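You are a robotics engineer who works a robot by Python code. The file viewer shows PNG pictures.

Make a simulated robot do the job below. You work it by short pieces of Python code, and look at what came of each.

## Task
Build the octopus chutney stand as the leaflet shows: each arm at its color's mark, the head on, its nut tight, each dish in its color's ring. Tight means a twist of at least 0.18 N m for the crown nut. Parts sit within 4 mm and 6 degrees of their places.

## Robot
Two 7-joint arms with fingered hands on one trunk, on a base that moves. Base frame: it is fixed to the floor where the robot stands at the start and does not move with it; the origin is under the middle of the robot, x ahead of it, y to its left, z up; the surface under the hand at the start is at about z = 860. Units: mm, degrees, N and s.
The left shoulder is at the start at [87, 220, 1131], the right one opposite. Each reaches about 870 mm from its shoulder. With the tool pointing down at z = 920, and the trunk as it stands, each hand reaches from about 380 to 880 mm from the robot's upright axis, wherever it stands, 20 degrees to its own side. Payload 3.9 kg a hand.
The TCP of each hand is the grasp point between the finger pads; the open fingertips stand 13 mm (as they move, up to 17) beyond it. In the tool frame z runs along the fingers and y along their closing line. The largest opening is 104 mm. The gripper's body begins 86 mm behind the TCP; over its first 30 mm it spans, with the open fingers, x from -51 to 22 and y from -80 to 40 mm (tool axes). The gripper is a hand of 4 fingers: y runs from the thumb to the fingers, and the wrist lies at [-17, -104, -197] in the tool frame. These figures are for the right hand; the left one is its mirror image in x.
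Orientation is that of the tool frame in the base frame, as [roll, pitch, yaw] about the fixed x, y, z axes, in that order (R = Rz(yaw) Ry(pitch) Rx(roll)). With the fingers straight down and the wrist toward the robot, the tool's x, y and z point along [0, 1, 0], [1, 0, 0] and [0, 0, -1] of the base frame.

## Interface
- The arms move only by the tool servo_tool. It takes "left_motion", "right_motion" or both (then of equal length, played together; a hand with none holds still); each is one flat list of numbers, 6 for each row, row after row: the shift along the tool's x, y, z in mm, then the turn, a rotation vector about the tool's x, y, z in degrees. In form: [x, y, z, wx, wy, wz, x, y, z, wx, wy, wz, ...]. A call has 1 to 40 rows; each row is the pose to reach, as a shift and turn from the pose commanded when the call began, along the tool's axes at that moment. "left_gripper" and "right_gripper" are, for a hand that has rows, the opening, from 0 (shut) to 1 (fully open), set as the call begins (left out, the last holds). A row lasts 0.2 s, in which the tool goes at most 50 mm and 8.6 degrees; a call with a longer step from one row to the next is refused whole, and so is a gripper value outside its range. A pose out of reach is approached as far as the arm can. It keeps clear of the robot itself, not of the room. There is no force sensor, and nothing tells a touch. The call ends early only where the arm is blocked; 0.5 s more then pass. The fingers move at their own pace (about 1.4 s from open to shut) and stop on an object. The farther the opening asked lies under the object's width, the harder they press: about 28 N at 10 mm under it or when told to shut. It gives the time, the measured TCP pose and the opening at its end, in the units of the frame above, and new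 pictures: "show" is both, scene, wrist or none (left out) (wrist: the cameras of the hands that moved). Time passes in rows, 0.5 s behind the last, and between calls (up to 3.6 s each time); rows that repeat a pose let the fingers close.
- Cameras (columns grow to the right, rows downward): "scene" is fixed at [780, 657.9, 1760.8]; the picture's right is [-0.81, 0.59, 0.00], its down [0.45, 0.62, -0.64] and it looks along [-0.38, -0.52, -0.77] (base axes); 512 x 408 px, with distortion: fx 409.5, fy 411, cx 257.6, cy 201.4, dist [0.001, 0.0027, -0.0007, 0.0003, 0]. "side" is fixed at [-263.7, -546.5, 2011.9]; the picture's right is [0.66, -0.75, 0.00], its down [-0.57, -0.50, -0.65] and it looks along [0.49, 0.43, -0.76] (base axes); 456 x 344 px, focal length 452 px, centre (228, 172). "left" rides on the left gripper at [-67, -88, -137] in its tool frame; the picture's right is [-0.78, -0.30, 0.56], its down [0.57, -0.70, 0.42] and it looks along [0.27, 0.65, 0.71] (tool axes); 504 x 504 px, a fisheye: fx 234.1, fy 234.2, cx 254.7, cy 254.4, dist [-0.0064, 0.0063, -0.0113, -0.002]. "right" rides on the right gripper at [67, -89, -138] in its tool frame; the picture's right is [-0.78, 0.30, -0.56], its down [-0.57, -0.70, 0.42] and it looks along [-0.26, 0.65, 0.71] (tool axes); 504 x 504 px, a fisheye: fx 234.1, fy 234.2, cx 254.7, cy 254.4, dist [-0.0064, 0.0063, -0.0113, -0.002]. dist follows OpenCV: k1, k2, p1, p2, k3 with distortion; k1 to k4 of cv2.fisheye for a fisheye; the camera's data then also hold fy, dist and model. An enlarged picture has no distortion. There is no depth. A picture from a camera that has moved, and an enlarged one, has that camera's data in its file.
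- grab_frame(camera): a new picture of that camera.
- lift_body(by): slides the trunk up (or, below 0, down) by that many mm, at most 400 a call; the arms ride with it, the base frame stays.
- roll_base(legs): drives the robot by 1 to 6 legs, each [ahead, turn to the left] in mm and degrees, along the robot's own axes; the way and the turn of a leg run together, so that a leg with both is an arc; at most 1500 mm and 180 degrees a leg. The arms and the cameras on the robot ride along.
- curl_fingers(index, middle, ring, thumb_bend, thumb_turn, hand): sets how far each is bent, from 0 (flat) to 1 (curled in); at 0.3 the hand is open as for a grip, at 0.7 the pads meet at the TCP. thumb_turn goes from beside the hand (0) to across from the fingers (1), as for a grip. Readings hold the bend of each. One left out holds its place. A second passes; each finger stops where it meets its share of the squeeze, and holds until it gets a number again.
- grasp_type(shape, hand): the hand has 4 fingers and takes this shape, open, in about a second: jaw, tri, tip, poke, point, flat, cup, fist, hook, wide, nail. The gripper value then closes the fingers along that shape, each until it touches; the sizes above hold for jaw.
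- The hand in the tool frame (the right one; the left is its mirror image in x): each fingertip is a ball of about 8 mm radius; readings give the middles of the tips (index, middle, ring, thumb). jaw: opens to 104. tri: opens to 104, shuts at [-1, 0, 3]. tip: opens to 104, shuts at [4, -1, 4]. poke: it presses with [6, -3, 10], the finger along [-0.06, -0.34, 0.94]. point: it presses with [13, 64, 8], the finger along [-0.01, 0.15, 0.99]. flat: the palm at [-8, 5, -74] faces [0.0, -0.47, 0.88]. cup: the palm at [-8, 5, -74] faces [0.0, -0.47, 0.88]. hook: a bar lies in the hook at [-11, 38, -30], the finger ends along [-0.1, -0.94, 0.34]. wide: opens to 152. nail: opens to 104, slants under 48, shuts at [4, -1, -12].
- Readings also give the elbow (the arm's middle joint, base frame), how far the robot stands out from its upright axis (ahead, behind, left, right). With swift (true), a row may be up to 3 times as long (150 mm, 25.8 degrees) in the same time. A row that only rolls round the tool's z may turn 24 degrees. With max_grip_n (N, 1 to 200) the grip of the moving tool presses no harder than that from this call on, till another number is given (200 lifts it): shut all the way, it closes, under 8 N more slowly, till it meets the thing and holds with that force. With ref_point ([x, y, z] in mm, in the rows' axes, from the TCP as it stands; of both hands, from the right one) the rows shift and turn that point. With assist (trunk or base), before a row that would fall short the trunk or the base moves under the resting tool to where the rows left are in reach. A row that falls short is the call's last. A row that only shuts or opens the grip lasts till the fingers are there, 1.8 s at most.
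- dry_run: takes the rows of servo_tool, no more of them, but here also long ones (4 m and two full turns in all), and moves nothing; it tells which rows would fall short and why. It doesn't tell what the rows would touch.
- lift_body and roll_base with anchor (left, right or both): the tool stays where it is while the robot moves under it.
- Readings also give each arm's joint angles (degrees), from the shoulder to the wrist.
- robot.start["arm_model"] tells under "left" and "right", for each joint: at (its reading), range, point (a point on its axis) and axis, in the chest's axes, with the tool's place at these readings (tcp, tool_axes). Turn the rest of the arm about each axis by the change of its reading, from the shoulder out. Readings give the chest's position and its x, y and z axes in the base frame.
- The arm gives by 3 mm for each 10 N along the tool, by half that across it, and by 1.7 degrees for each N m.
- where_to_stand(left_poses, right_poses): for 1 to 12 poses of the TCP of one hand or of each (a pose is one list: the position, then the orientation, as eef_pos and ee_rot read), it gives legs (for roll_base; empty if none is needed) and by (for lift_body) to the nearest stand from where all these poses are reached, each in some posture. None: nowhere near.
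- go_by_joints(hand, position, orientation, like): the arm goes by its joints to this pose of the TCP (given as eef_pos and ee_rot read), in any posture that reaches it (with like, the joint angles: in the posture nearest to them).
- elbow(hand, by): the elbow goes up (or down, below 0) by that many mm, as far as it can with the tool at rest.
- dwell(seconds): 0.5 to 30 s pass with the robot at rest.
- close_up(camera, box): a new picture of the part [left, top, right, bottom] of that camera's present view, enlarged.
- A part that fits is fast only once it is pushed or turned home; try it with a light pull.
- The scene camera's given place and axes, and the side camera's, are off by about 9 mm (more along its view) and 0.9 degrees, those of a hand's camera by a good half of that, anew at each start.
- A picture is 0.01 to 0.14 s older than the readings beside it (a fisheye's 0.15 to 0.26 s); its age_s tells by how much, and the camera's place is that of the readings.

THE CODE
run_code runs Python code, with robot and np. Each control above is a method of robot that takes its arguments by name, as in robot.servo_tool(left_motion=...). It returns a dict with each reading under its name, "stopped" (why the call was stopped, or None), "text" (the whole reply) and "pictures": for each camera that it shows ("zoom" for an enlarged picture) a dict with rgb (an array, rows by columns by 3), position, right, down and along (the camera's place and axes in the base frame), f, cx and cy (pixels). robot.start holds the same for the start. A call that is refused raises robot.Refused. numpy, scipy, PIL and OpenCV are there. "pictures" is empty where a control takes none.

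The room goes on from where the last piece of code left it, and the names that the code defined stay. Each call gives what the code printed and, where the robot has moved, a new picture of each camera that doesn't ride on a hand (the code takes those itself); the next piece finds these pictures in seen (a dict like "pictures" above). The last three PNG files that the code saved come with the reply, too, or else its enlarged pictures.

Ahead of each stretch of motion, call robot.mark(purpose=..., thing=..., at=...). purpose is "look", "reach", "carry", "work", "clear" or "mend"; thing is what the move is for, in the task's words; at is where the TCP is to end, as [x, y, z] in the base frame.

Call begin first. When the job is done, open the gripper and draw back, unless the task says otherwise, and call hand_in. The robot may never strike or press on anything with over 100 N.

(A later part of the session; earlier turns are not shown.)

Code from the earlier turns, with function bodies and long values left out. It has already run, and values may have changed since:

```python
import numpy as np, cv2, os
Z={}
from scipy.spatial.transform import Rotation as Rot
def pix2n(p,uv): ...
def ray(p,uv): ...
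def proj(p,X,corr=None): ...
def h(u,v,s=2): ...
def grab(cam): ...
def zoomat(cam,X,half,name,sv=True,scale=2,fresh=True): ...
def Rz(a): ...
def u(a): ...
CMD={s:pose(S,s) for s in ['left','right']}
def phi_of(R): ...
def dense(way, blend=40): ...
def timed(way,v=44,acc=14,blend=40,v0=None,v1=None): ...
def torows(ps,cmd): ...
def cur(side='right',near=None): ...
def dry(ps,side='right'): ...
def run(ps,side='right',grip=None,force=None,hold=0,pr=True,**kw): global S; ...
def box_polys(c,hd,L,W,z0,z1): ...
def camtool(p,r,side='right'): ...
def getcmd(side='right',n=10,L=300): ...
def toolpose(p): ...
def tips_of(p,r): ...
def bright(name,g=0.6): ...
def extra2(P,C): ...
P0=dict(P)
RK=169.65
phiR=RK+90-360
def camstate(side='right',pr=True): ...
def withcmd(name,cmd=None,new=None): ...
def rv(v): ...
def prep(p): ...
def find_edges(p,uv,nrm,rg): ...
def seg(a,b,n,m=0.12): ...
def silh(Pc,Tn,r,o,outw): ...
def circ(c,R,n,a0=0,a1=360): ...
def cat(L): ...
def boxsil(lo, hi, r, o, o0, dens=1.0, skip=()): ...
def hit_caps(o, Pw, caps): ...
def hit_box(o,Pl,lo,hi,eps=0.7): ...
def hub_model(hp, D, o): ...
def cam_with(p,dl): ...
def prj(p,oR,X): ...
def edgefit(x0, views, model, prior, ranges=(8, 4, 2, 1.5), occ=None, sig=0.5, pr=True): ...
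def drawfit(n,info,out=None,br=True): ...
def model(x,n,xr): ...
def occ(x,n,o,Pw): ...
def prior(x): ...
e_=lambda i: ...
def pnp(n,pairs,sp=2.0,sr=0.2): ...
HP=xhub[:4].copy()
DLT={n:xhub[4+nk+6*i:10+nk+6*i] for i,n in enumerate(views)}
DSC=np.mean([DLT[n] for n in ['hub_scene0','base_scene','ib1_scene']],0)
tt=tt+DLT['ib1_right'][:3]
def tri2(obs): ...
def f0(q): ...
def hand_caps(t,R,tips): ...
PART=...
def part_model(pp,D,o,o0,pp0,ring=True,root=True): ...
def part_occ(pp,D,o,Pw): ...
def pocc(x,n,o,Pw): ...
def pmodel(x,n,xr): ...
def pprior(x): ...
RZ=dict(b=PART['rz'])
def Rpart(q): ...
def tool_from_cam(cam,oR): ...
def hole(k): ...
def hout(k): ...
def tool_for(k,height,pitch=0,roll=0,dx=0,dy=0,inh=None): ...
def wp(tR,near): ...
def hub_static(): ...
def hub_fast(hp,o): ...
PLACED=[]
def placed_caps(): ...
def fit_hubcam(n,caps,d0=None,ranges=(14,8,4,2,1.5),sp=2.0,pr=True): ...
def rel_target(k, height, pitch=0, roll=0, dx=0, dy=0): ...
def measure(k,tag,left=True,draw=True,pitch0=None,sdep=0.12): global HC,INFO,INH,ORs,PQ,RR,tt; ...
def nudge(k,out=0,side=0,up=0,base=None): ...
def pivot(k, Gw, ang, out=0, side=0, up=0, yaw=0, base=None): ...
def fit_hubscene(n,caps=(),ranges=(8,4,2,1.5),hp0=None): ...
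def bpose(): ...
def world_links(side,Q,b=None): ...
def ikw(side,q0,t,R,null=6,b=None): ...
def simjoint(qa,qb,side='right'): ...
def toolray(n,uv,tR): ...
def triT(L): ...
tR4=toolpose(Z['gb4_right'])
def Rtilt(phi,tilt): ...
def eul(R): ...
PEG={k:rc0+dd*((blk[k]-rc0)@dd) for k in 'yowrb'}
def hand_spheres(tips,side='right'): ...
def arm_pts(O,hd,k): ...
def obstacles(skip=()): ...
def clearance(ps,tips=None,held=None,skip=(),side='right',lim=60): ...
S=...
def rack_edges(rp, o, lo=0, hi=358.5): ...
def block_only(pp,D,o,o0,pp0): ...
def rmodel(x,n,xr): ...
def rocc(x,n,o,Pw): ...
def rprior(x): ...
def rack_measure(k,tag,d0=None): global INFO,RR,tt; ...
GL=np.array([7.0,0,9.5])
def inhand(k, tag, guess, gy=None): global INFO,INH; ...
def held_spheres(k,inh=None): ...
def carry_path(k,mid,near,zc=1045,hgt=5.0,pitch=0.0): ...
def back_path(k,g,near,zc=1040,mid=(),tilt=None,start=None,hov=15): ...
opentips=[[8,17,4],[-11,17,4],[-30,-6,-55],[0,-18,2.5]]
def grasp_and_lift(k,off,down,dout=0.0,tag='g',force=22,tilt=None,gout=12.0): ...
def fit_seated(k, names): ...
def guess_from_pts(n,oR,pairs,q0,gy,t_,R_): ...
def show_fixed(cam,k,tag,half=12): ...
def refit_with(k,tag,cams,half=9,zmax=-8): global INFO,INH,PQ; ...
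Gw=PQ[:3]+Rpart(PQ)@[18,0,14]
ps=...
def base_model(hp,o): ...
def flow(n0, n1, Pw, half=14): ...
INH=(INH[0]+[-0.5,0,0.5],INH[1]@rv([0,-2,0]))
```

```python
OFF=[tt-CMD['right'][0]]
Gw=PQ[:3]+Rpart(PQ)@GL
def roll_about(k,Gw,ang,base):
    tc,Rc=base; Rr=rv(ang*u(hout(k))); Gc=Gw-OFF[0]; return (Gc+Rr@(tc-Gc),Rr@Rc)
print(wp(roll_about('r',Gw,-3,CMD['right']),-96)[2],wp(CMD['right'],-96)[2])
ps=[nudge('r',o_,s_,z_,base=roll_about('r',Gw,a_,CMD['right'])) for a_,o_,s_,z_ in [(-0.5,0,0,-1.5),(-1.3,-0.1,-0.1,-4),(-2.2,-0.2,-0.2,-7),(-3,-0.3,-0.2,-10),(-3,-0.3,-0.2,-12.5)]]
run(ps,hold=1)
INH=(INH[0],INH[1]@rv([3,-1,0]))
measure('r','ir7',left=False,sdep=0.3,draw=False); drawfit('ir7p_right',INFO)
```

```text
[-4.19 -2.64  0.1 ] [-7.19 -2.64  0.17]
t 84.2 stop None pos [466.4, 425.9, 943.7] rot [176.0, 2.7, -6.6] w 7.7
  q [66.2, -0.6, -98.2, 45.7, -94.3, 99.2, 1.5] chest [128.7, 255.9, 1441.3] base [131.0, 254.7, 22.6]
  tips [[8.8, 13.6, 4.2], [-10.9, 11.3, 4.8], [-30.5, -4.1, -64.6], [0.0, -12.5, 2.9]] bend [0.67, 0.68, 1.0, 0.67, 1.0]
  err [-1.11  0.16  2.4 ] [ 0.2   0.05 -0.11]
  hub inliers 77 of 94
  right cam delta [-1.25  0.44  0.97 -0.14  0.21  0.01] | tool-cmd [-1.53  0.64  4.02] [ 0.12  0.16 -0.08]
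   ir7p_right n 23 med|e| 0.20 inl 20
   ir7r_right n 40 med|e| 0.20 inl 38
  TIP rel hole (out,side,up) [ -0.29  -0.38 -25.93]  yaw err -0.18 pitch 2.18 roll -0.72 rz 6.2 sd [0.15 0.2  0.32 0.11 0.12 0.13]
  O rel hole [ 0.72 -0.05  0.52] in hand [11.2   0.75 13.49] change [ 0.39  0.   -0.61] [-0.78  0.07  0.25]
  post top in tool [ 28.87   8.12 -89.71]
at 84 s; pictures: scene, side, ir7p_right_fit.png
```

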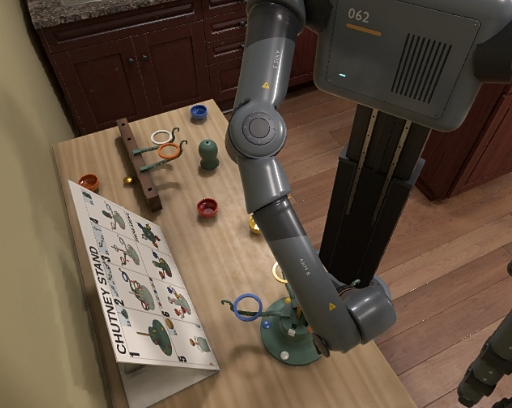

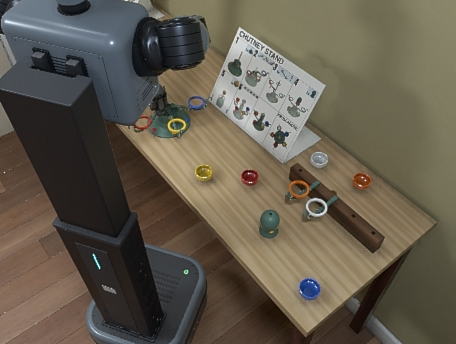

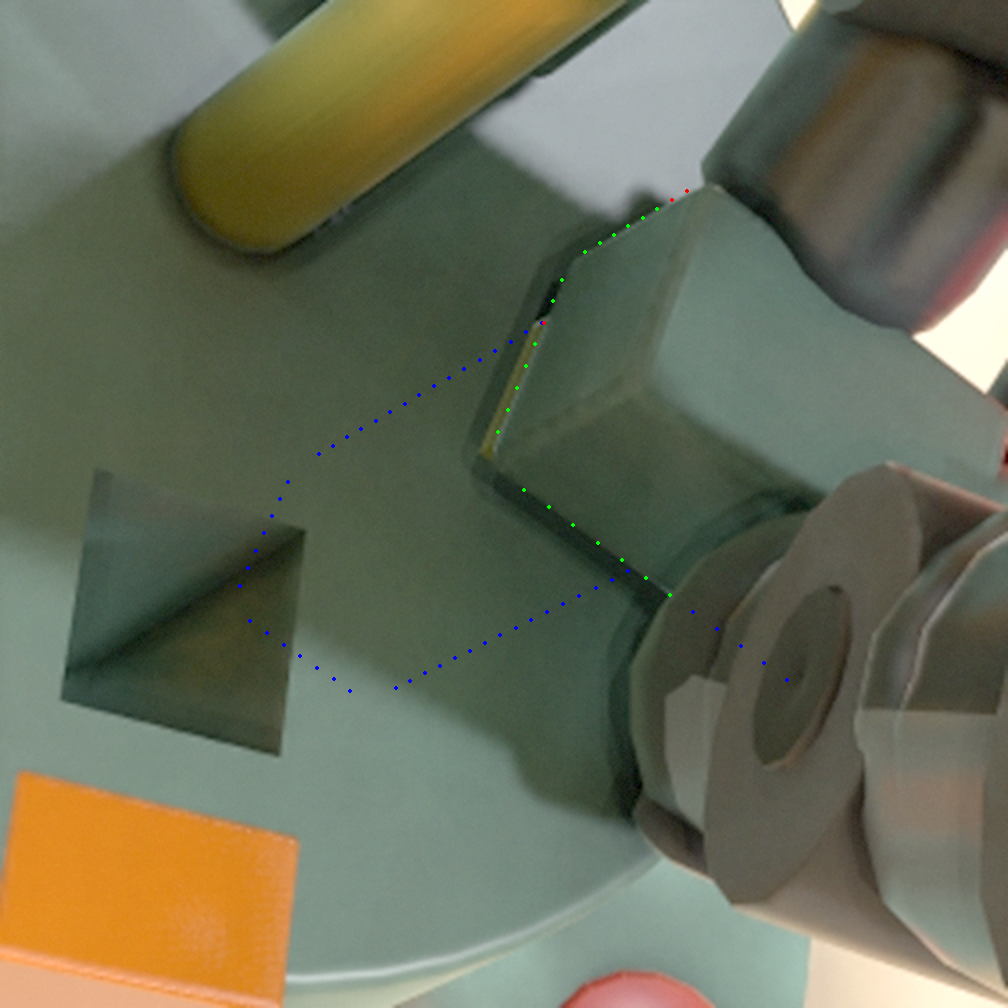

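```python
def toolray2(n,uv,tR):
    oR=cam_with(Z[n],DSC if 'scene' in n else DLT['hub_side0']); d=oR[1]@pix2n(Z[n],h(*uv))[0]; t,R=tR; return R.T@(oR[0]-t),R.T@d
tRy=tool_from_cam('right',cam_with(Z['iy1p_right'],np.array([-1.3,-0.47,1.27,-0.07,-0.04,0.08])))
tRr=tool_from_cam('right',cam_with(Z['ir5p_right'],np.array([0.56,-1.49,2.82,-0.12,0.4,0.04])))
print('ring PIP outer',triT([toolray2('iy1_side',(503,207),tRy),toolray2('ir5_side',(377,238),tRr),toolray2('gb4_side',(535,297),tR4)]))
print('middle PIP outer',triT([toolray2('iy1_side',(582,130),tRy),toolray2('ir5_side',(513,248),tRr),toolray2('gb4_side',(672,334),tR4)]))
print('middle DIP outer',triT([toolray2('iy1_side',(533,228),tRy),toolray2('ir5_side',(495,322),tRr),toolray2('gb4_side',(601,357),tR4)]))
print('ring DIP outer',triT([toolray2('iy1_side',(380,187),tRy),toolray2('gb4_side',(468,193),tR4)]))
o,d=toolray2('iy1_side',(380,187),tRy); print([ (o+d*((xx-o[0])/d[0])).round(1) for xx in (-38,-41)])
# centre line of the arms in the rack
for k,n,uvs in [('o','a1_scene',[(310,404),(345,393),(400,372),(450,352),(500,331),(560,308),(625,283)]),('w','a1_scene',[(212,175),(245,165),(300,153),(350,148),(400,138),(450,125)]),('y','a1_scene',[(412,643),(445,631),(480,626),(520,632),(565,641)]),('r','a2_scene',[(392,592),(420,581),(455,579),(490,593),(545,622)])]:
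    L=[]
    for uv in uvs:
        o,d=ray(Z[n],h(*uv)); d=d[0]; nn=u(RK+90); X=o+d*((PEG[k]-o)@nn)/(d@nn); L.append(((X-PEG[k])@Rz(RK))[[0,2]].round(1).tolist())
    print(k,L)
```

```text
ring PIP outer (array([-37.56,  16.53, -32.3 ]), [2.1, 3.4, 5.1])
middle PIP outer (array([-19.72,  41.51, -31.09]), [2.8, 1.7, 4.4])
middle DIP outer (array([-18.9 ,  27.68,  -5.5 ]), [2.0, 2.4, 4.3])
ring DIP outer (array([-36.43,  -8.53, -49.55]), [2.5, 2.5])
[array([-38. ,  -7.6, -47.8]), array([-41. ,  -8.3, -50.7])]
o [[15.9, 5.4], [23.4, 5.4], [35.5, 6.4], [46.5, 7.5], [57.7, 8.9], [71.0, 10.0], [85.5, 11.2]]
w [[15.8, 6.8], [23.1, 6.8], [35.0, 5.5], [45.6, 2.7], [56.6, 1.2], [67.8, 0.6]]
y [[15.9, 6.6], [22.8, 6.8], [29.7, 5.0], [37.1, -0.4], [45.4, -7.2]]
r [[15.6, 6.0], [21.8, 6.7], [28.8, 4.6], [34.9, -1.6], [44.2, -13.4]]
at 84 s; pictures: none, as the robot has not moved
```

```python
def hand_caps(t,R,tips):
    W=lambda v:t+R@np.array(v,float); tp=np.array(tips); c=[]
    for i,mx in ((0,13),(1,-10)):
        s=(tp[i][1]-12)/48.; dip=[tp[i][0]+0.5,tp[i][1]+15-8*s,tp[i][2]-10-7*s]; pip=[(tp[i][0]+mx)/2,42+17*s,-32-8*s]
        c+=[(W(tp[i]),W(dip),8.5),(W(dip),W(pip),10.5),(W(pip),W([mx,35,-83]),11)]
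    c+=[(W(tp[3]),W(tp[3]+[0,-12,-14]),10),(W(tp[3]+[0,-12,-14]),W([-2,-34+0.45*(tp[3][1]+11),-40]),12),(W([-2,-34+0.45*(tp[3][1]+11),-40]),W([-5,-25,-90]),15)]
    c+=[(W([-33,30,-82]),W([-33,17,-33]),9.5),(W([-33,17,-33]),W([-31,-8,-49]),9),(W([0,20,-100]),W([-2,-30,-135]),22),(W([-28,20,-100]),W([-28,-30,-135]),22),(W([-17,-70,-160]),W([-17,-104,-197]),36)]
    return c
PLACED.append('r')
TILT=np.array([0.5,5.0,0]); OFFR=np.array([-0.6,0.6,1.3])
g=PEG['o']+11.0*u(RK)+[0,0,12.3]
st=wp(nudge('r',0,0,1.8),-96)
ps=back_path('r',g,-96,start=st,zc=1050,mid=[(460,330,-97)])
clearance(ps,tips=opentips)
to=hole('o')+12*u(hout('o'))+[0,0,12]; pho=hout('o')-270
r=dry(ps+timed([(g,phiR,TILT),(np.r_[g[:2],1050],phiR,TILT),(np.r_[470,400,1070],-150),(np.r_[to[:2]+[-3,14],1060],pho),(to+[0,0,30],pho,[-6,-9,0]),(to,pho)],blend=20))
```

```text
{'post': (11.3, 0, array([   0.,   20., -100.])), 'stand b': (27.1, 0, array([ 8., 17.,  4.])), 'stand y': (6.6, 0, array([ 8., 17.,  4.])), 'stand r': (4.0, 0, array([-11.,  17.,   4.])), 'rack o': (3.5, 21, array([-33.,  17., -33.])), 'rack w': (29.6, 21, array([-10.,  40., -24.]))}
40 every row is in reach
right fingertips at the last pose, as now bent (base frame): [[481.0, 444.0, 939.0], [479.0, 463.0, 939.0], [490.0, 484.0, 1007.0], [504.0, 456.0, 940.0]]
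at 84 s; pictures: scene, side
```

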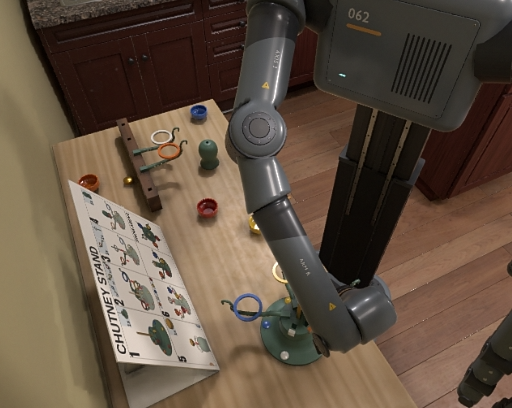

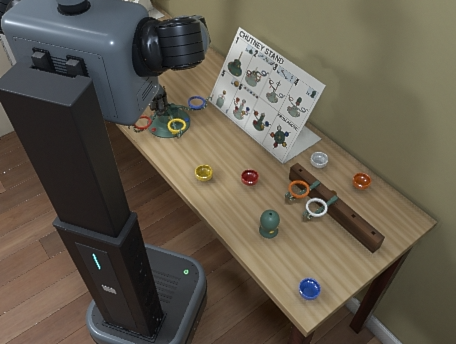

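```python
ps=back_path('r',g,-96,start=st,zc=1050,mid=[(460,330,-97)],hov=21)
robot.mark(purpose='clear',thing='red arm',at=[float(v) for v in np.r_[st[0][:2],1050]])
run([nudge('r',0,0,1.8)],grip=0.21,force=200,pr=False); print(S['right_fingertips'])
robot.mark(purpose='reach',thing='orange arm',at=[float(v) for v in g])
run(ps,hold=1)
off=rack_measure('o','go1')
zoomat('scene',HP[:3]+[-20,-25,12],62,'r_done_scene')
```

```text
[[7.7, 13.6, 4.0], [-10.3, 12.0, 4.1], [-30.5, -4.1, -64.6], [-0.2, -12.3, 2.4]]
t 89.7 stop None pos [564.4, -178.1, 952.2] rot [-179.7, -4.7, -10.1] w 22.7
  q [60.5, 93.5, -123.6, 98.4, -120.6, 53.9, -15.8] chest [130.8, 256.4, 1439.6] base [131.0, 254.6, 22.7]
  tips [[7.8, 19.5, 4.3], [-10.7, 19.3, 3.9], [-29.9, -7.2, -54.0], [-0.1, -20.7, 2.8]] bend [0.62, 0.62, 0.95, 0.61, 1.0]
  err [ 0.15 -2.55  0.41] [-0.14  0.33  0.25]
   go1_right n 85 med|e| 0.17 inl 72
   go1r_right n 35 med|e| 0.16 inl 35
  delta [-0.05 -0.73 -0.13 -0.11  0.3  -0.04] sd [0.18 0.22 0.17] | tool-cmd [-0.98 -1.76 -0.16] [-0.06  0.65  0.05]
  tips rel peg (out,side,up) [[2.8, 21.9, 28.0], [21.3, 21.7, 27.0], [10.9, -18.3, 29.2]]
at 90 s; pictures: scene, side, go1_right_fit.png, go1r_right_fit.png, r_done_scene.png
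```

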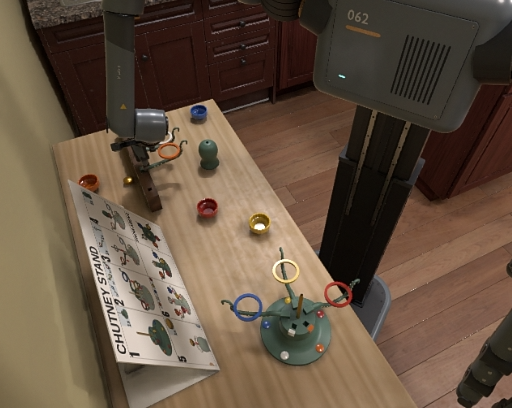

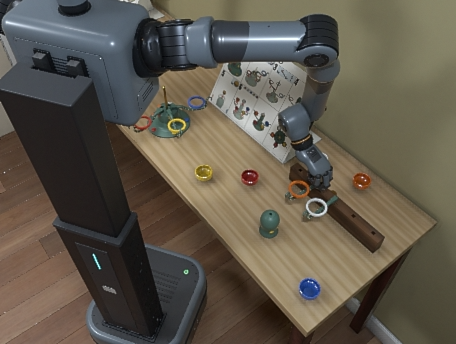

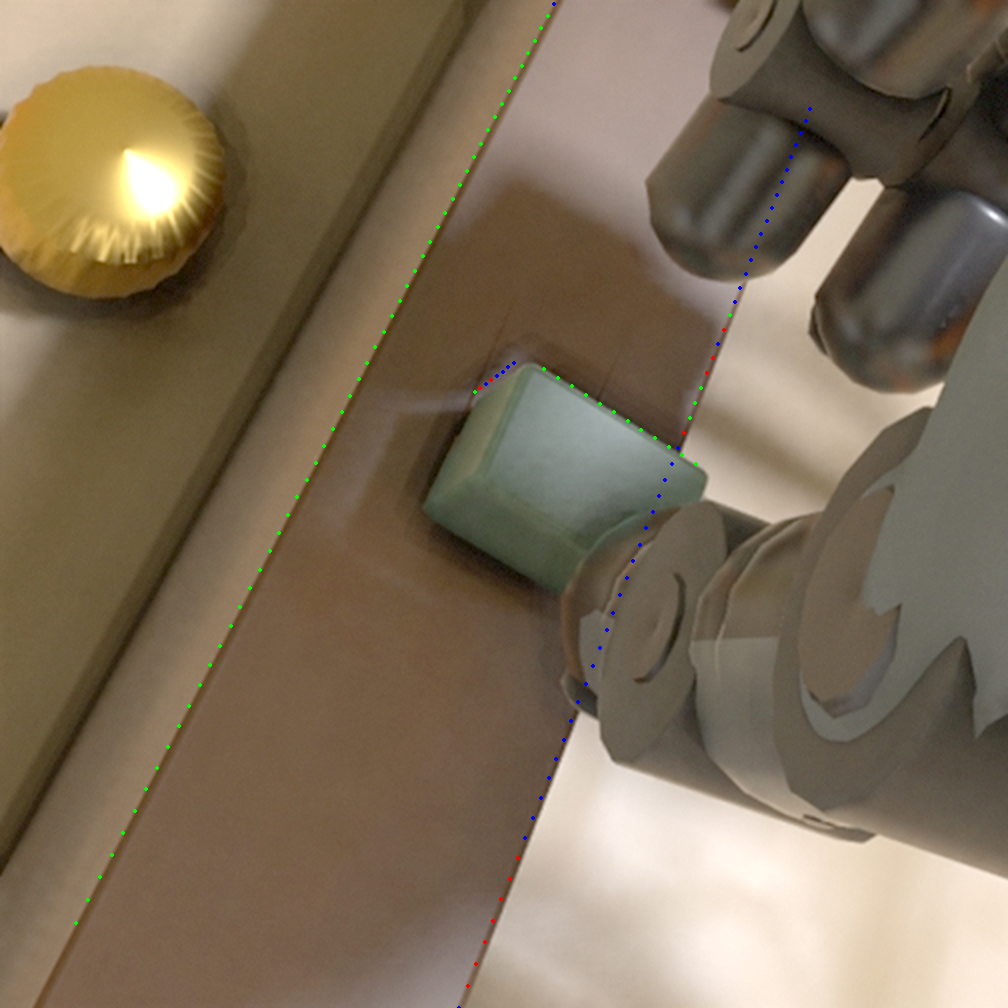

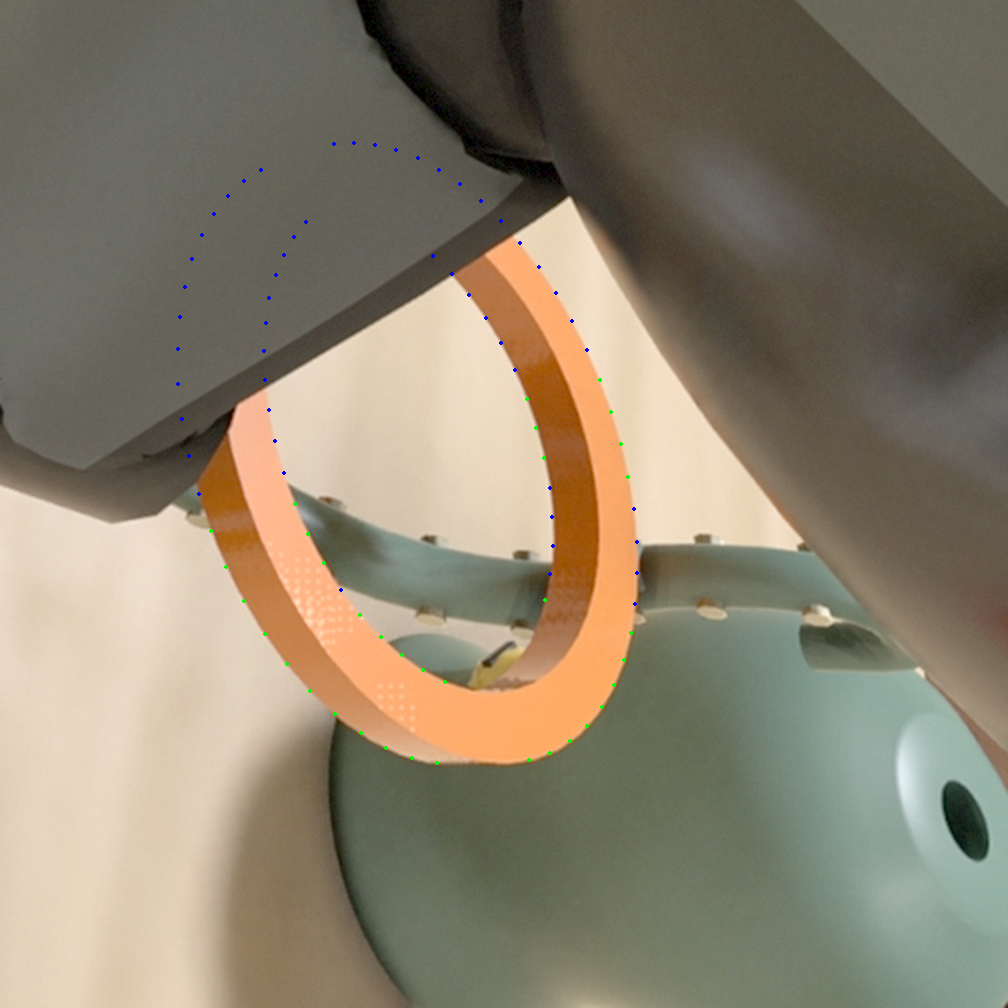

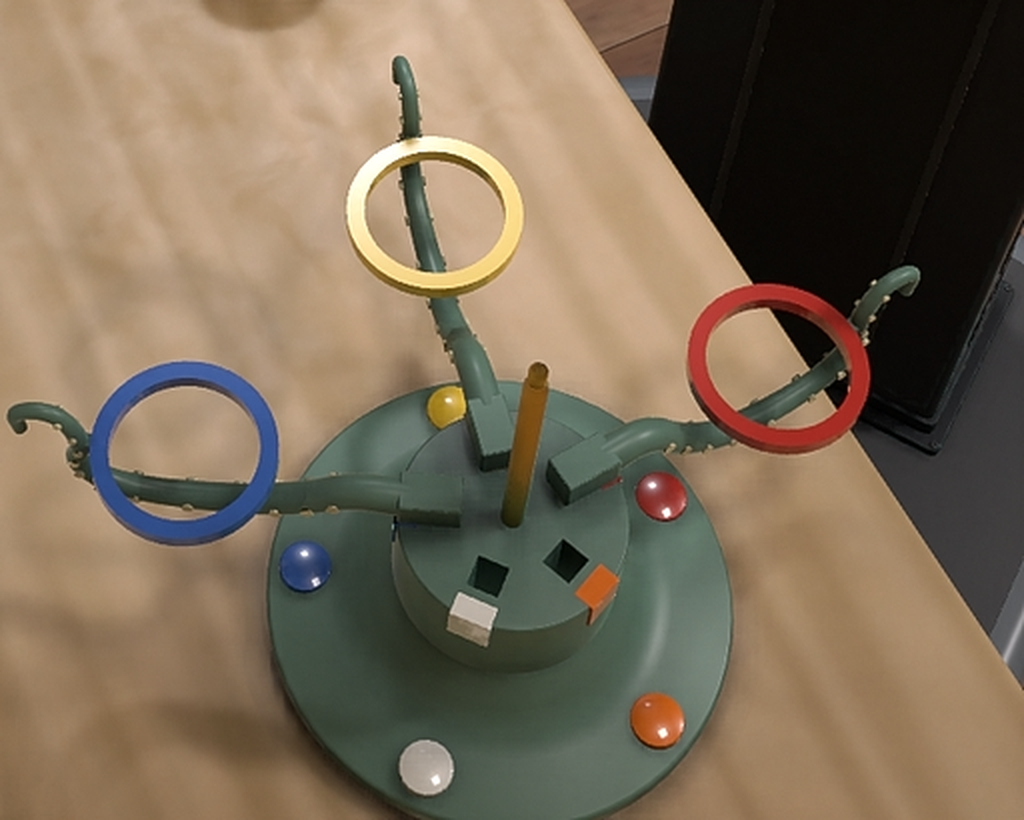

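```python
import time
off2=rack_measure('o','go1b')
```

```text
go1b_right n 84 med|e| 0.17 inl 73
   go1br_right n 35 med|e| 0.16 inl 35
  delta [-0.05 -0.73 -0.13 -0.11  0.3  -0.04] sd [0.18 0.22 0.17] | tool-cmd [-0.97 -1.76 -0.16] [-0.05  0.65  0.05]
  tips rel peg (out,side,up) [[2.8, 21.9, 28.0], [21.3, 21.7, 27.0], [10.9, -18.3, 29.2]]
at 90 s; pictures: go1b_right_fit.png, go1br_right_fit.png
```

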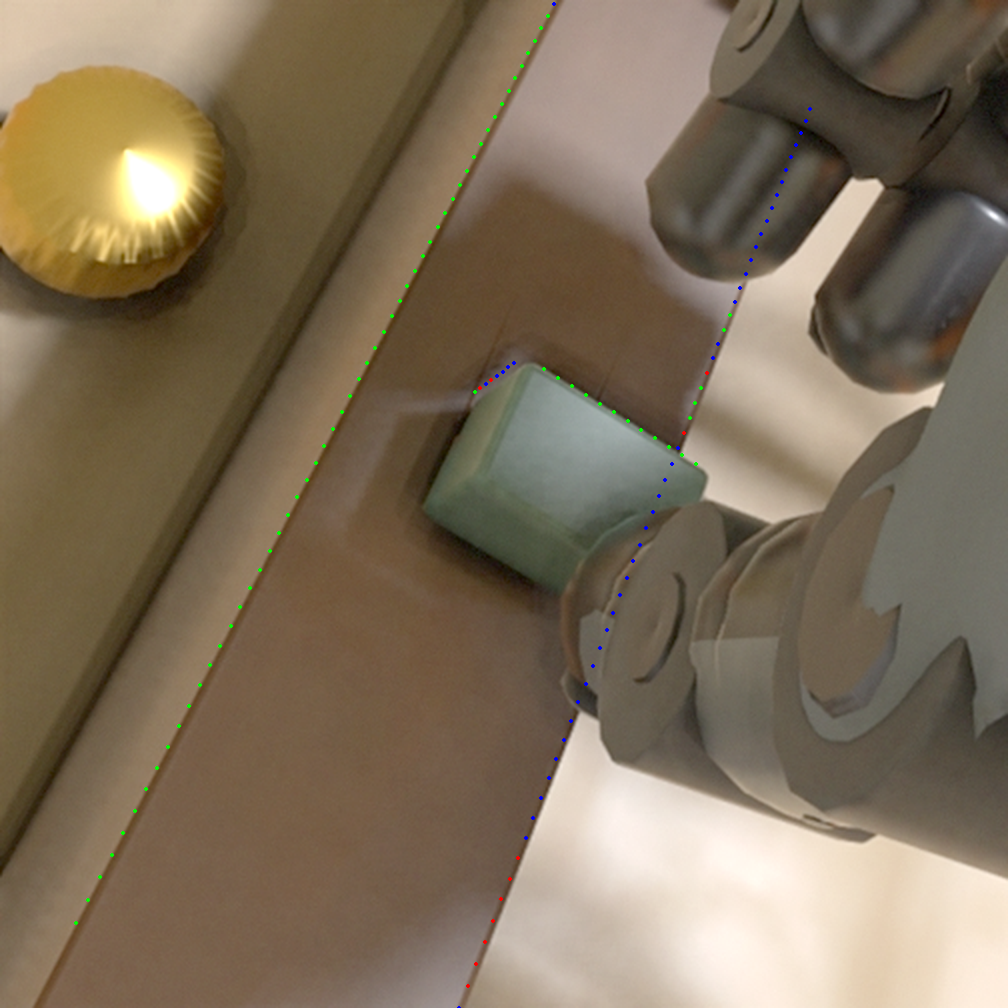

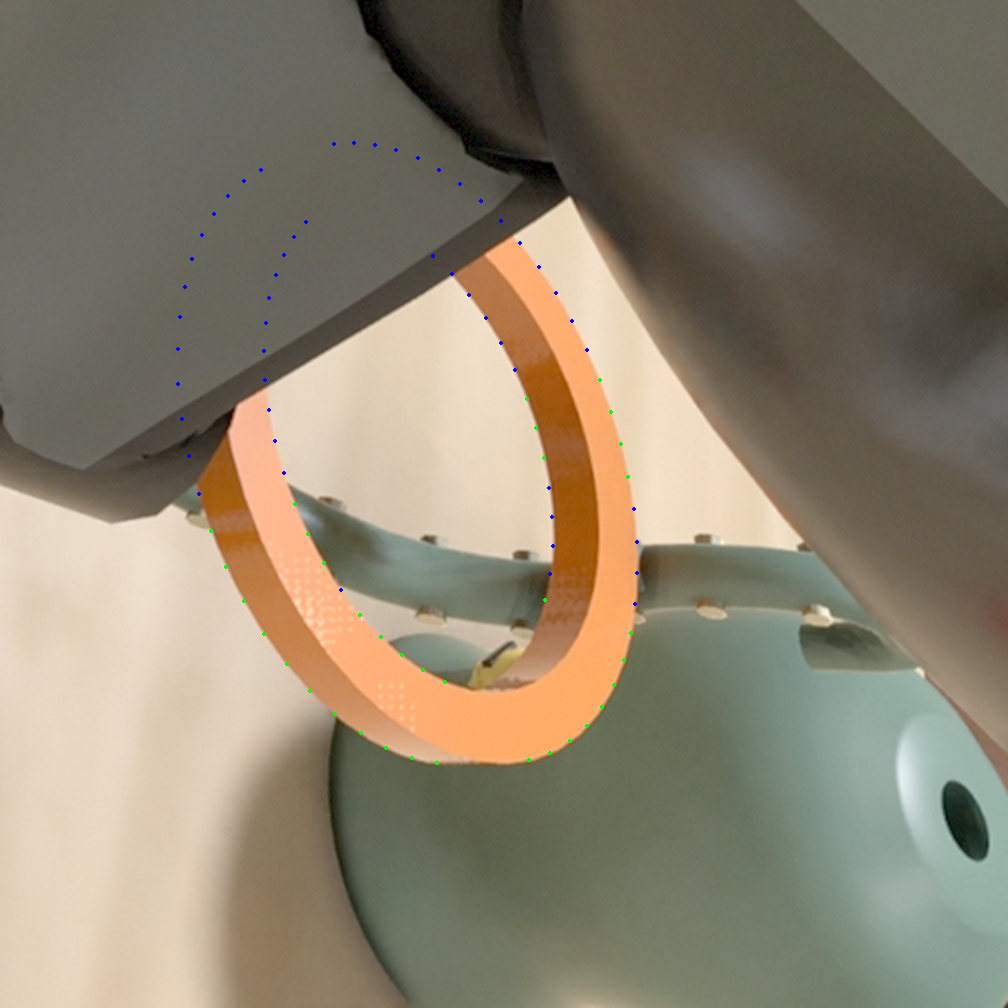

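```python
offb=np.array([-0.85,-0.9,0.3])
grasp_and_lift('o',offb,19.3,tag='go',force=28,gout=11.0)
```

```text
t 92.3 stop None pos [564.2, -173.7, 933.2] rot [-179.7, -4.7, -10.2] w 8.9
  q [58.0, 89.3, -123.2, 95.1, -120.3, 52.4, -13.7] chest [130.5, 256.6, 1439.6] base [131.0, 254.7, 22.7]
  tips [[7.6, 12.0, 3.3], [-11.2, 11.5, 1.5], [-30.3, -7.3, -59.1], [-0.4, -12.5, 2.6]] bend [0.67, 0.69, 0.99, 0.66, 1.0]
  err [-0.3   0.35  0.71] [-0.14  0.33  0.15]
t 94.0 stop None pos [563.1, -174.1, 977.8] rot [-179.3, -4.9, -10.4] w 8.3
  q [62.4, 99.4, -122.2, 103.2, -121.4, 56.6, -18.1] chest [130.4, 256.2, 1439.6] base [131.0, 254.7, 22.7]
  tips [[7.6, 12.0, 3.3], [-11.2, 11.5, 1.5], [-30.0, -5.0, -63.2], [-0.1, -10.3, 2.1]] bend [0.66, 0.69, 1.0, 0.66, 1.0]
  err [-1.4  -0.05  0.31] [ 0.21  0.06 -0.01]
  inliers 45 O in hand [ 9.16  0.72 11.99] grip pt [2.13 1.46 2.55] yaw 359.4683086217319 pitch 5.185452302782912 roll -5.814293892310387
at 94 s; pictures: scene, side, go2_right.png, go3p_right_fit.png, go3r_right_fit.png
```

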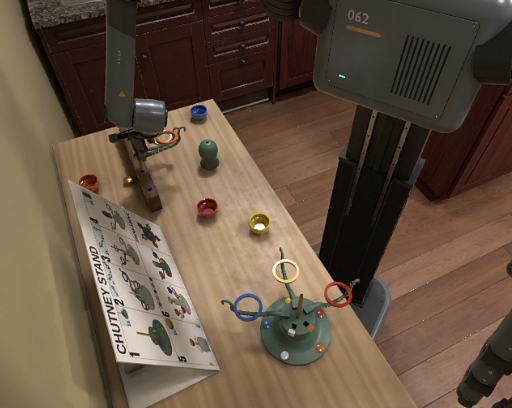

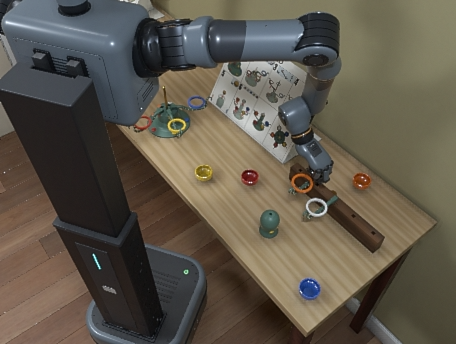

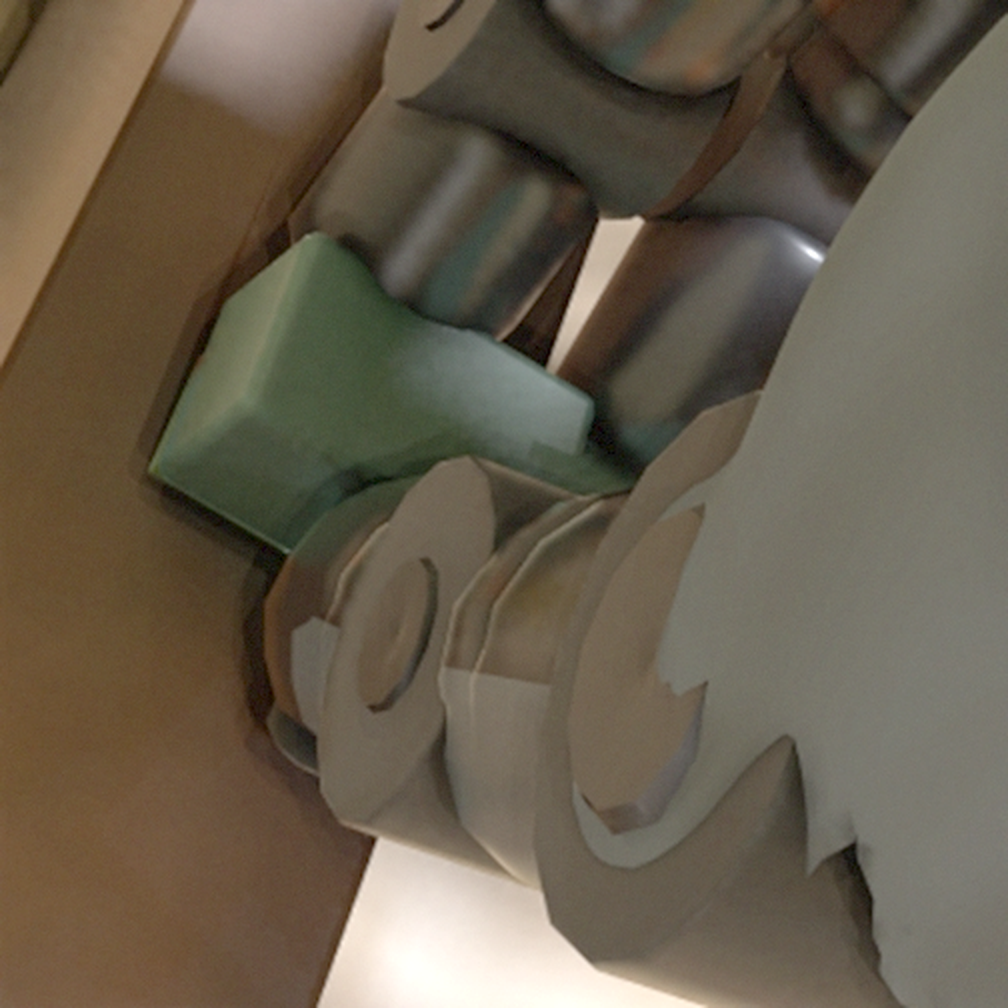

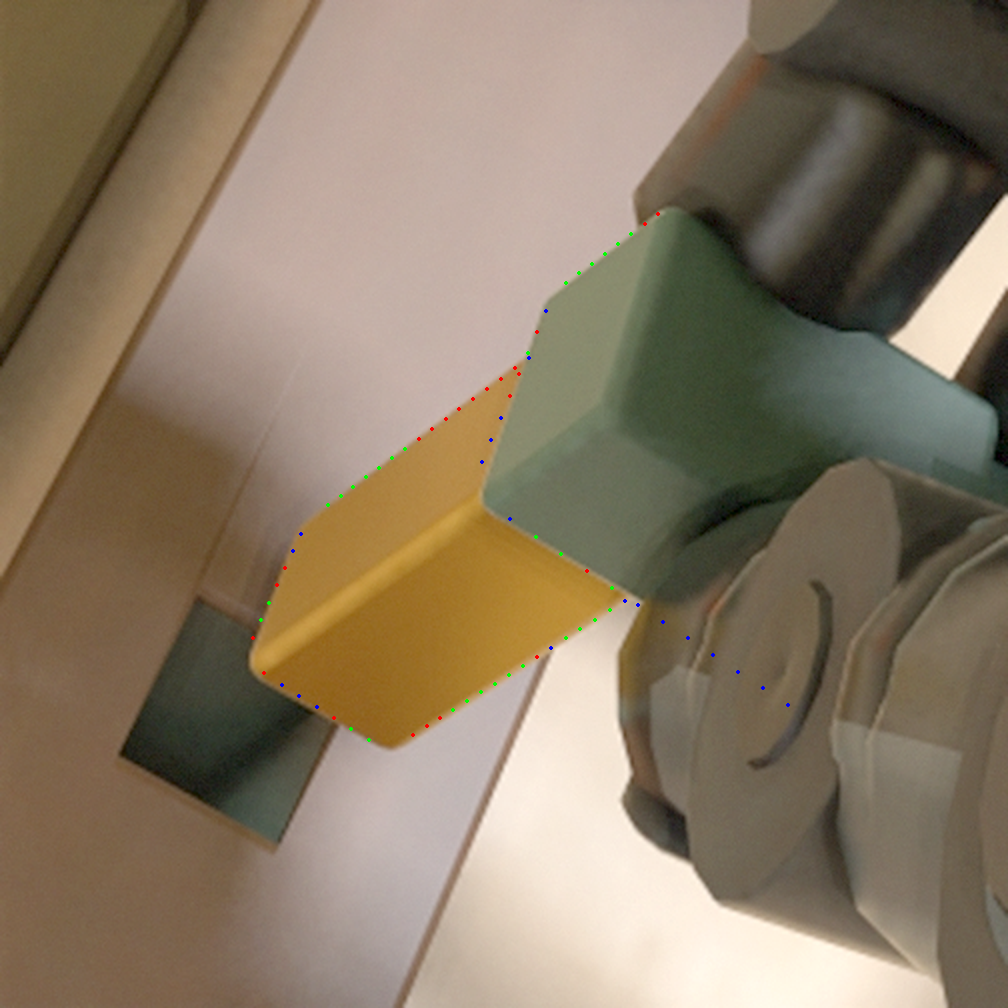

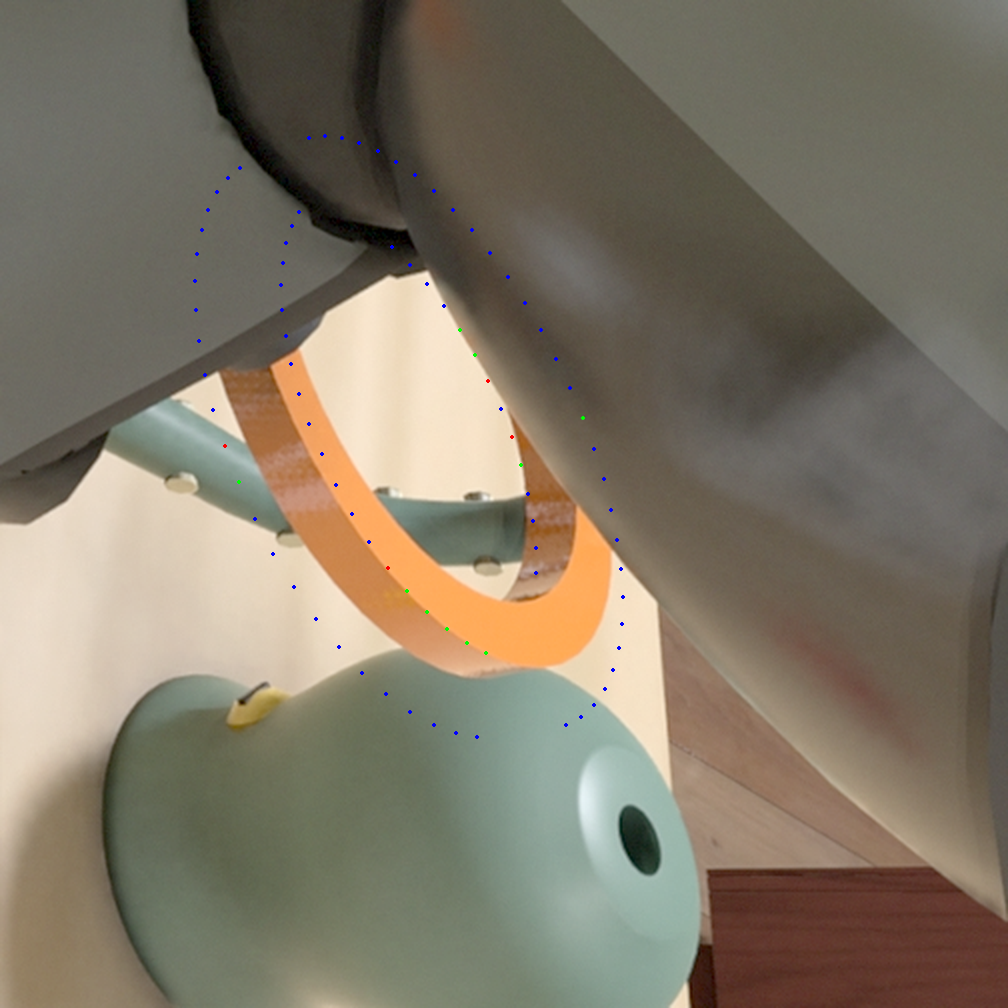

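```python
print(PART, GL)
pr_=grab('right'); t_,R_=toolpose(pr_)
n='go3p_right'; oR=cam_with(Z[n],np.zeros(6))
O=t_+R_@INH[0]; Rp=R_@INH[1]
for X in [(-4.85,4.85,-26.5),(-4.85,-4.85,-26.5),(4.85,4.85,-26.5),(4.85,-4.85,-26.5),(-6,6.5,0),(-6,-6.5,0),(-6,-6.5,12),(-6,6.5,12),(16,6.5,12),(16,-6.5,12)]:
    print(X,prj(Z[n],oR,np.array([O+Rp@np.array(X)]))[0]*2)
```

```text
{'a': 4.87, 'ay': 4.87, 'tap': 0, 'Lp': 26.46721454061934, 'bx0': 6.203965625767109, 'bx1': 15.999668550751664, 'bw': 6.621835709388681, 'bh': 11.903360693439504, 'rx': 83.73389598548836, 'Ro': 30.431851239498318, 'Ri': 24.495343653311732, 'rhh': 5.997107209806433, 'rz': 27.9391122018137, 'rr': 0.8, 'rb': 0.941677168531686} [7.  0.  9.5]
(-4.85, 4.85, -26.5) [304.56 516.38]
(-4.85, -4.85, -26.5) [237.05 662.93]
(4.85, 4.85, -26.5) [447.19 609.81]
(4.85, -4.85, -26.5) [385.42 757.78]
(-6, 6.5, 0) [552.18 290.99]
(-6, -6.5, 0) [465.02 496.3 ]
(-6, -6.5, 12) [598.94 402.24]
(-6, 6.5, 12) [683.   192.84]
(16, 6.5, 12) [1031.85  438.49]
(16, -6.5, 12) [968.71 654.15]
at 94 s; pictures: none, as the robot has not moved
```

```python
def inhand2(k,tag,guess,gy=None,dps=(0,5,10),drs=(0,6,-6),dys=(0,4,-4),sg=0.6):
    global INH,INFO
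    pr_=grab('right'); t_,R_=toolpose(pr_); O=t_+R_@guess[0]; Rp=R_@guess[1]
    zoomat('right',O-Rp@[0,0,9],26,tag+'p_right',sv=False,fresh=False)
    zoomat('right',O+Rp@[84,0,RZ[k]-3],50,tag+'r_right',sv=False,fresh=False)
    pv=[tag+'p_right',tag+'r_right']; OR={n:cam_with(Z[n],np.zeros(6)) for n in pv}; hc=hand_caps(t_,R_,S['right_fingertips'])
    tp=np.array(S['right_fingertips']); gy=(tp[0,1]+tp[3,1])/2+0.4 if gy is None else gy
    yaw=np.degrees(np.arctan2(Rp[1,0],Rp[0,0])); w=np.degrees(Rot.from_matrix(Rz(-yaw)@Rp).as_rotvec())
    def model(x,n,xr):
        oR=OR[n]; return (oR,)+part_model(x,dict(PART,rz=RZ[k]),oR[0],oR[0],xr,ring='r_' in n,root='r_' not in n)
    def occ(x,n,o,Pw):
        m=part_occ(x,PART,o,Pw)
        if n.endswith('r_right'): return m|hit_caps(R_.T@(o-t_),(Pw-t_)@R_,[([0,-10,2],[-2,-30,-35],9),([-2,-30,-35],[-5,-22,-90],13)])
        return m|hit_caps(o,Pw,[(a,b,r-1.5) for a,b,r in hc])
    def pri(x):
        G=R_.T@(x[:3]+Rpart(x)@GL-t_); return np.array([(G[1]-gy)/sg])
    res=[]
    for dp in dps:
      for dr in drs:
       for dy in dys:
        q0=np.r_[O,yaw+dy,w[1]+dp,w[0]+dr]; q0[:3]=O+Rp@GL-Rpart(q0)@GL
        x,sd,info=edgefit(q0,pv,model,pri,(26,16,9,5,3,1.5),occ,pr=False); sc=sum((np.abs(v[3][v[2]])<0.8).sum() for v in info.values())
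        res.append((sc,x,info))
    res.sort(key=lambda r:-r[0])
    for sc,x,_ in res[:4]: print(sc,R_.T@(x[:3]+Rpart(x)@GL-t_),x[3]-phi_of(R_)+90,x[4:])
    sc,x,INFO=res[0]; INH=(R_.T@(x[:3]-t_),R_.T@Rpart(x))
    print('  inliers',sc,'O in hand',INH[0],'grip pt',INH[0]+INH[1]@GL,'yaw',x[3]-phi_of(R_)+90,'pitch',x[4],'roll',x[5])
    for n in pv: drawfit(n,INFO)
t0=time.time(); inhand2('o','go3',INH,gy=1.5); print(time.time()-t0)
```

```text
78 [2.01 2.07 2.59] 363.23117391314645 [ 5.96 -6.16]
78 [2.01 2.07 2.59] 363.2311838287659 [ 5.96 -6.16]
78 [2.01 2.07 2.59] 363.2311764545643 [ 5.96 -6.16]
78 [2.01 2.07 2.59] 363.2312020747921 [ 5.96 -6.16]
  inliers 78 O in hand [ 9.1   0.76 11.94] grip pt [2.01 2.07 2.59] yaw 363.23117391314645 pitch 5.960679359019503 roll -6.155762779668322
77.486083984375
at 94 s; pictures: go3p_right_fit.png, go3r_right_fit.png
```

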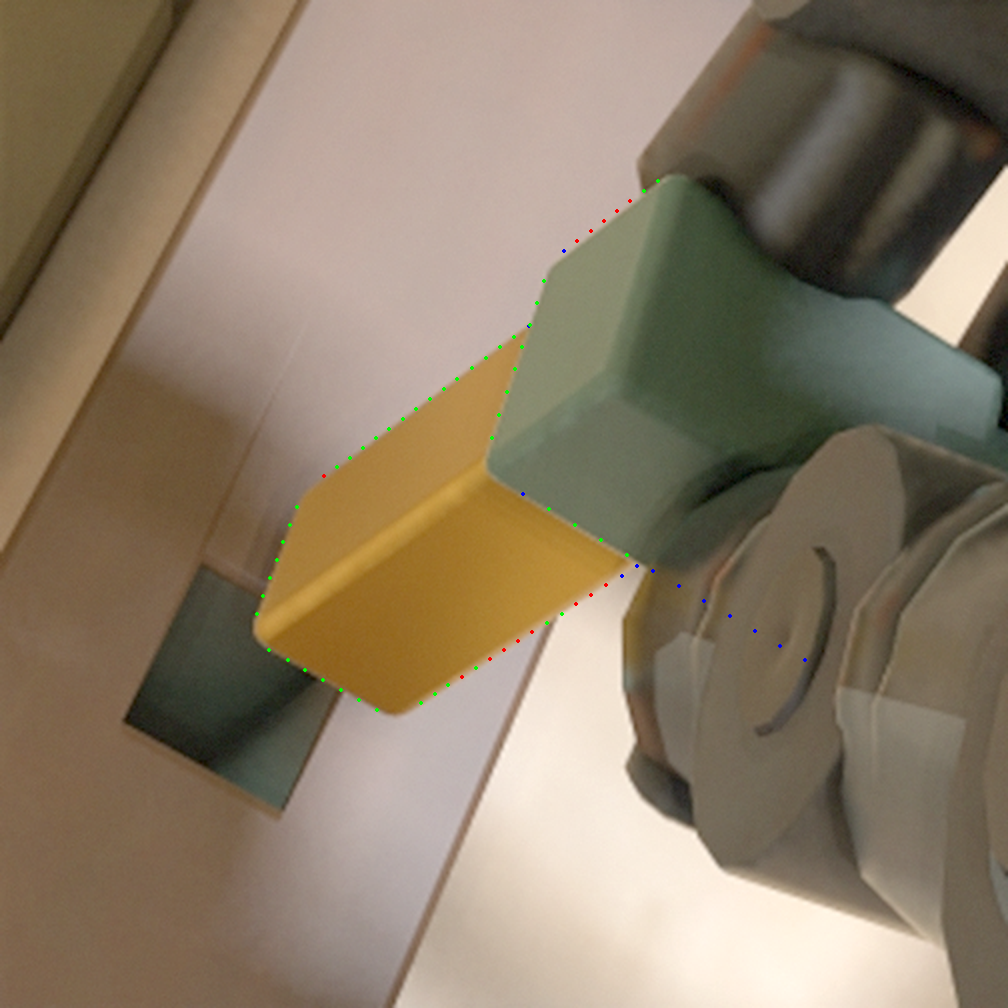

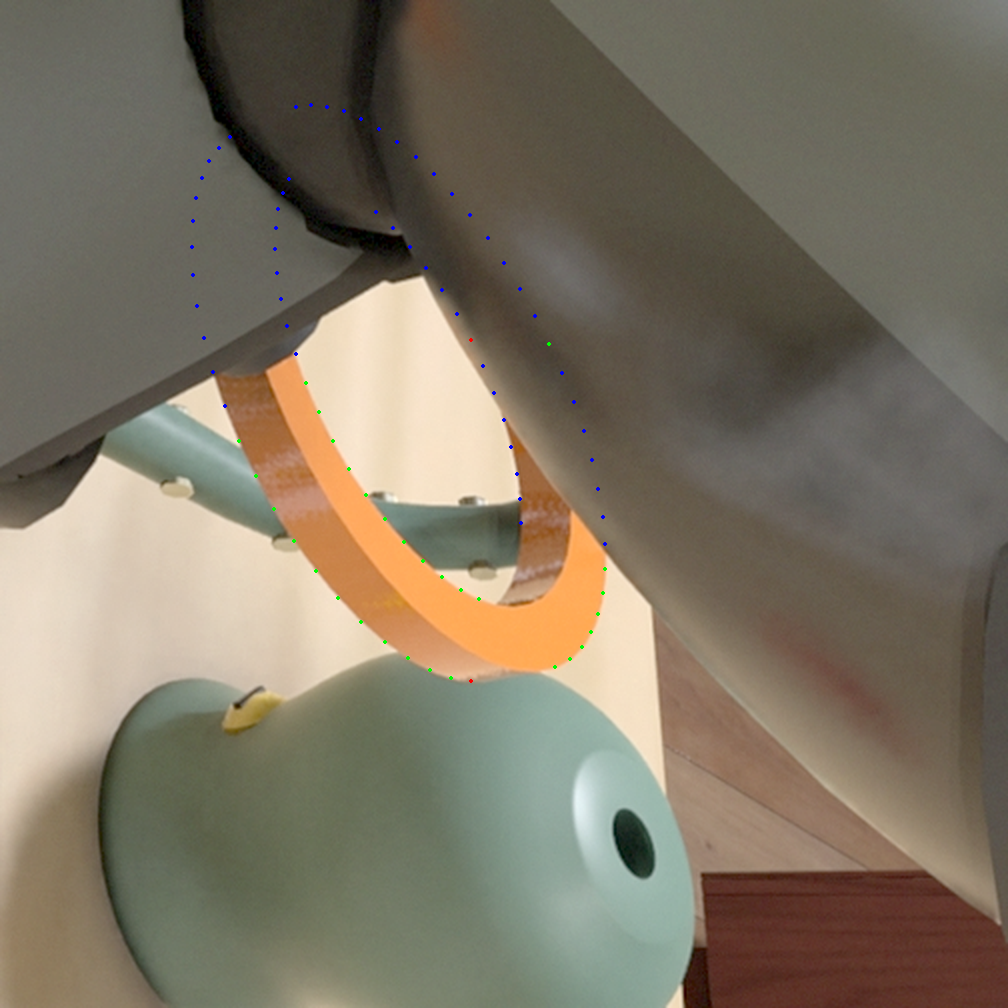

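```python
zoomat('scene',HP[:3]+[0,0,10],42,'hub_o_scene',sv=False)
hp,info=fit_hubscene('hub_o_scene'); print(hp,HP); drawfit('hub_o_scene',info)
zoomat('scene',hole('r')+45*u(hout('r')),42,'seat_r_scene',sv=False)
x,inf=fit_seated('r',['seat_r_scene'])
print(OFF, hout('o')-270)
```

```text
hub_o_scene n 109 med|e| 0.10 inl 98
[498.91 420.81 930.86 -42.3 ] [498.81 420.88 930.86 -42.42]
r O rel hole [ 0.37 -0.36  0.81] yaw err 0.25 pitch 1.68 roll -1.85 sd z 0.72 [np.int64(99)]
[array([-1.52,  0.41,  1.99])] -168.42212435734388
at 94 s; pictures: hub_o_scene_fit.png
```

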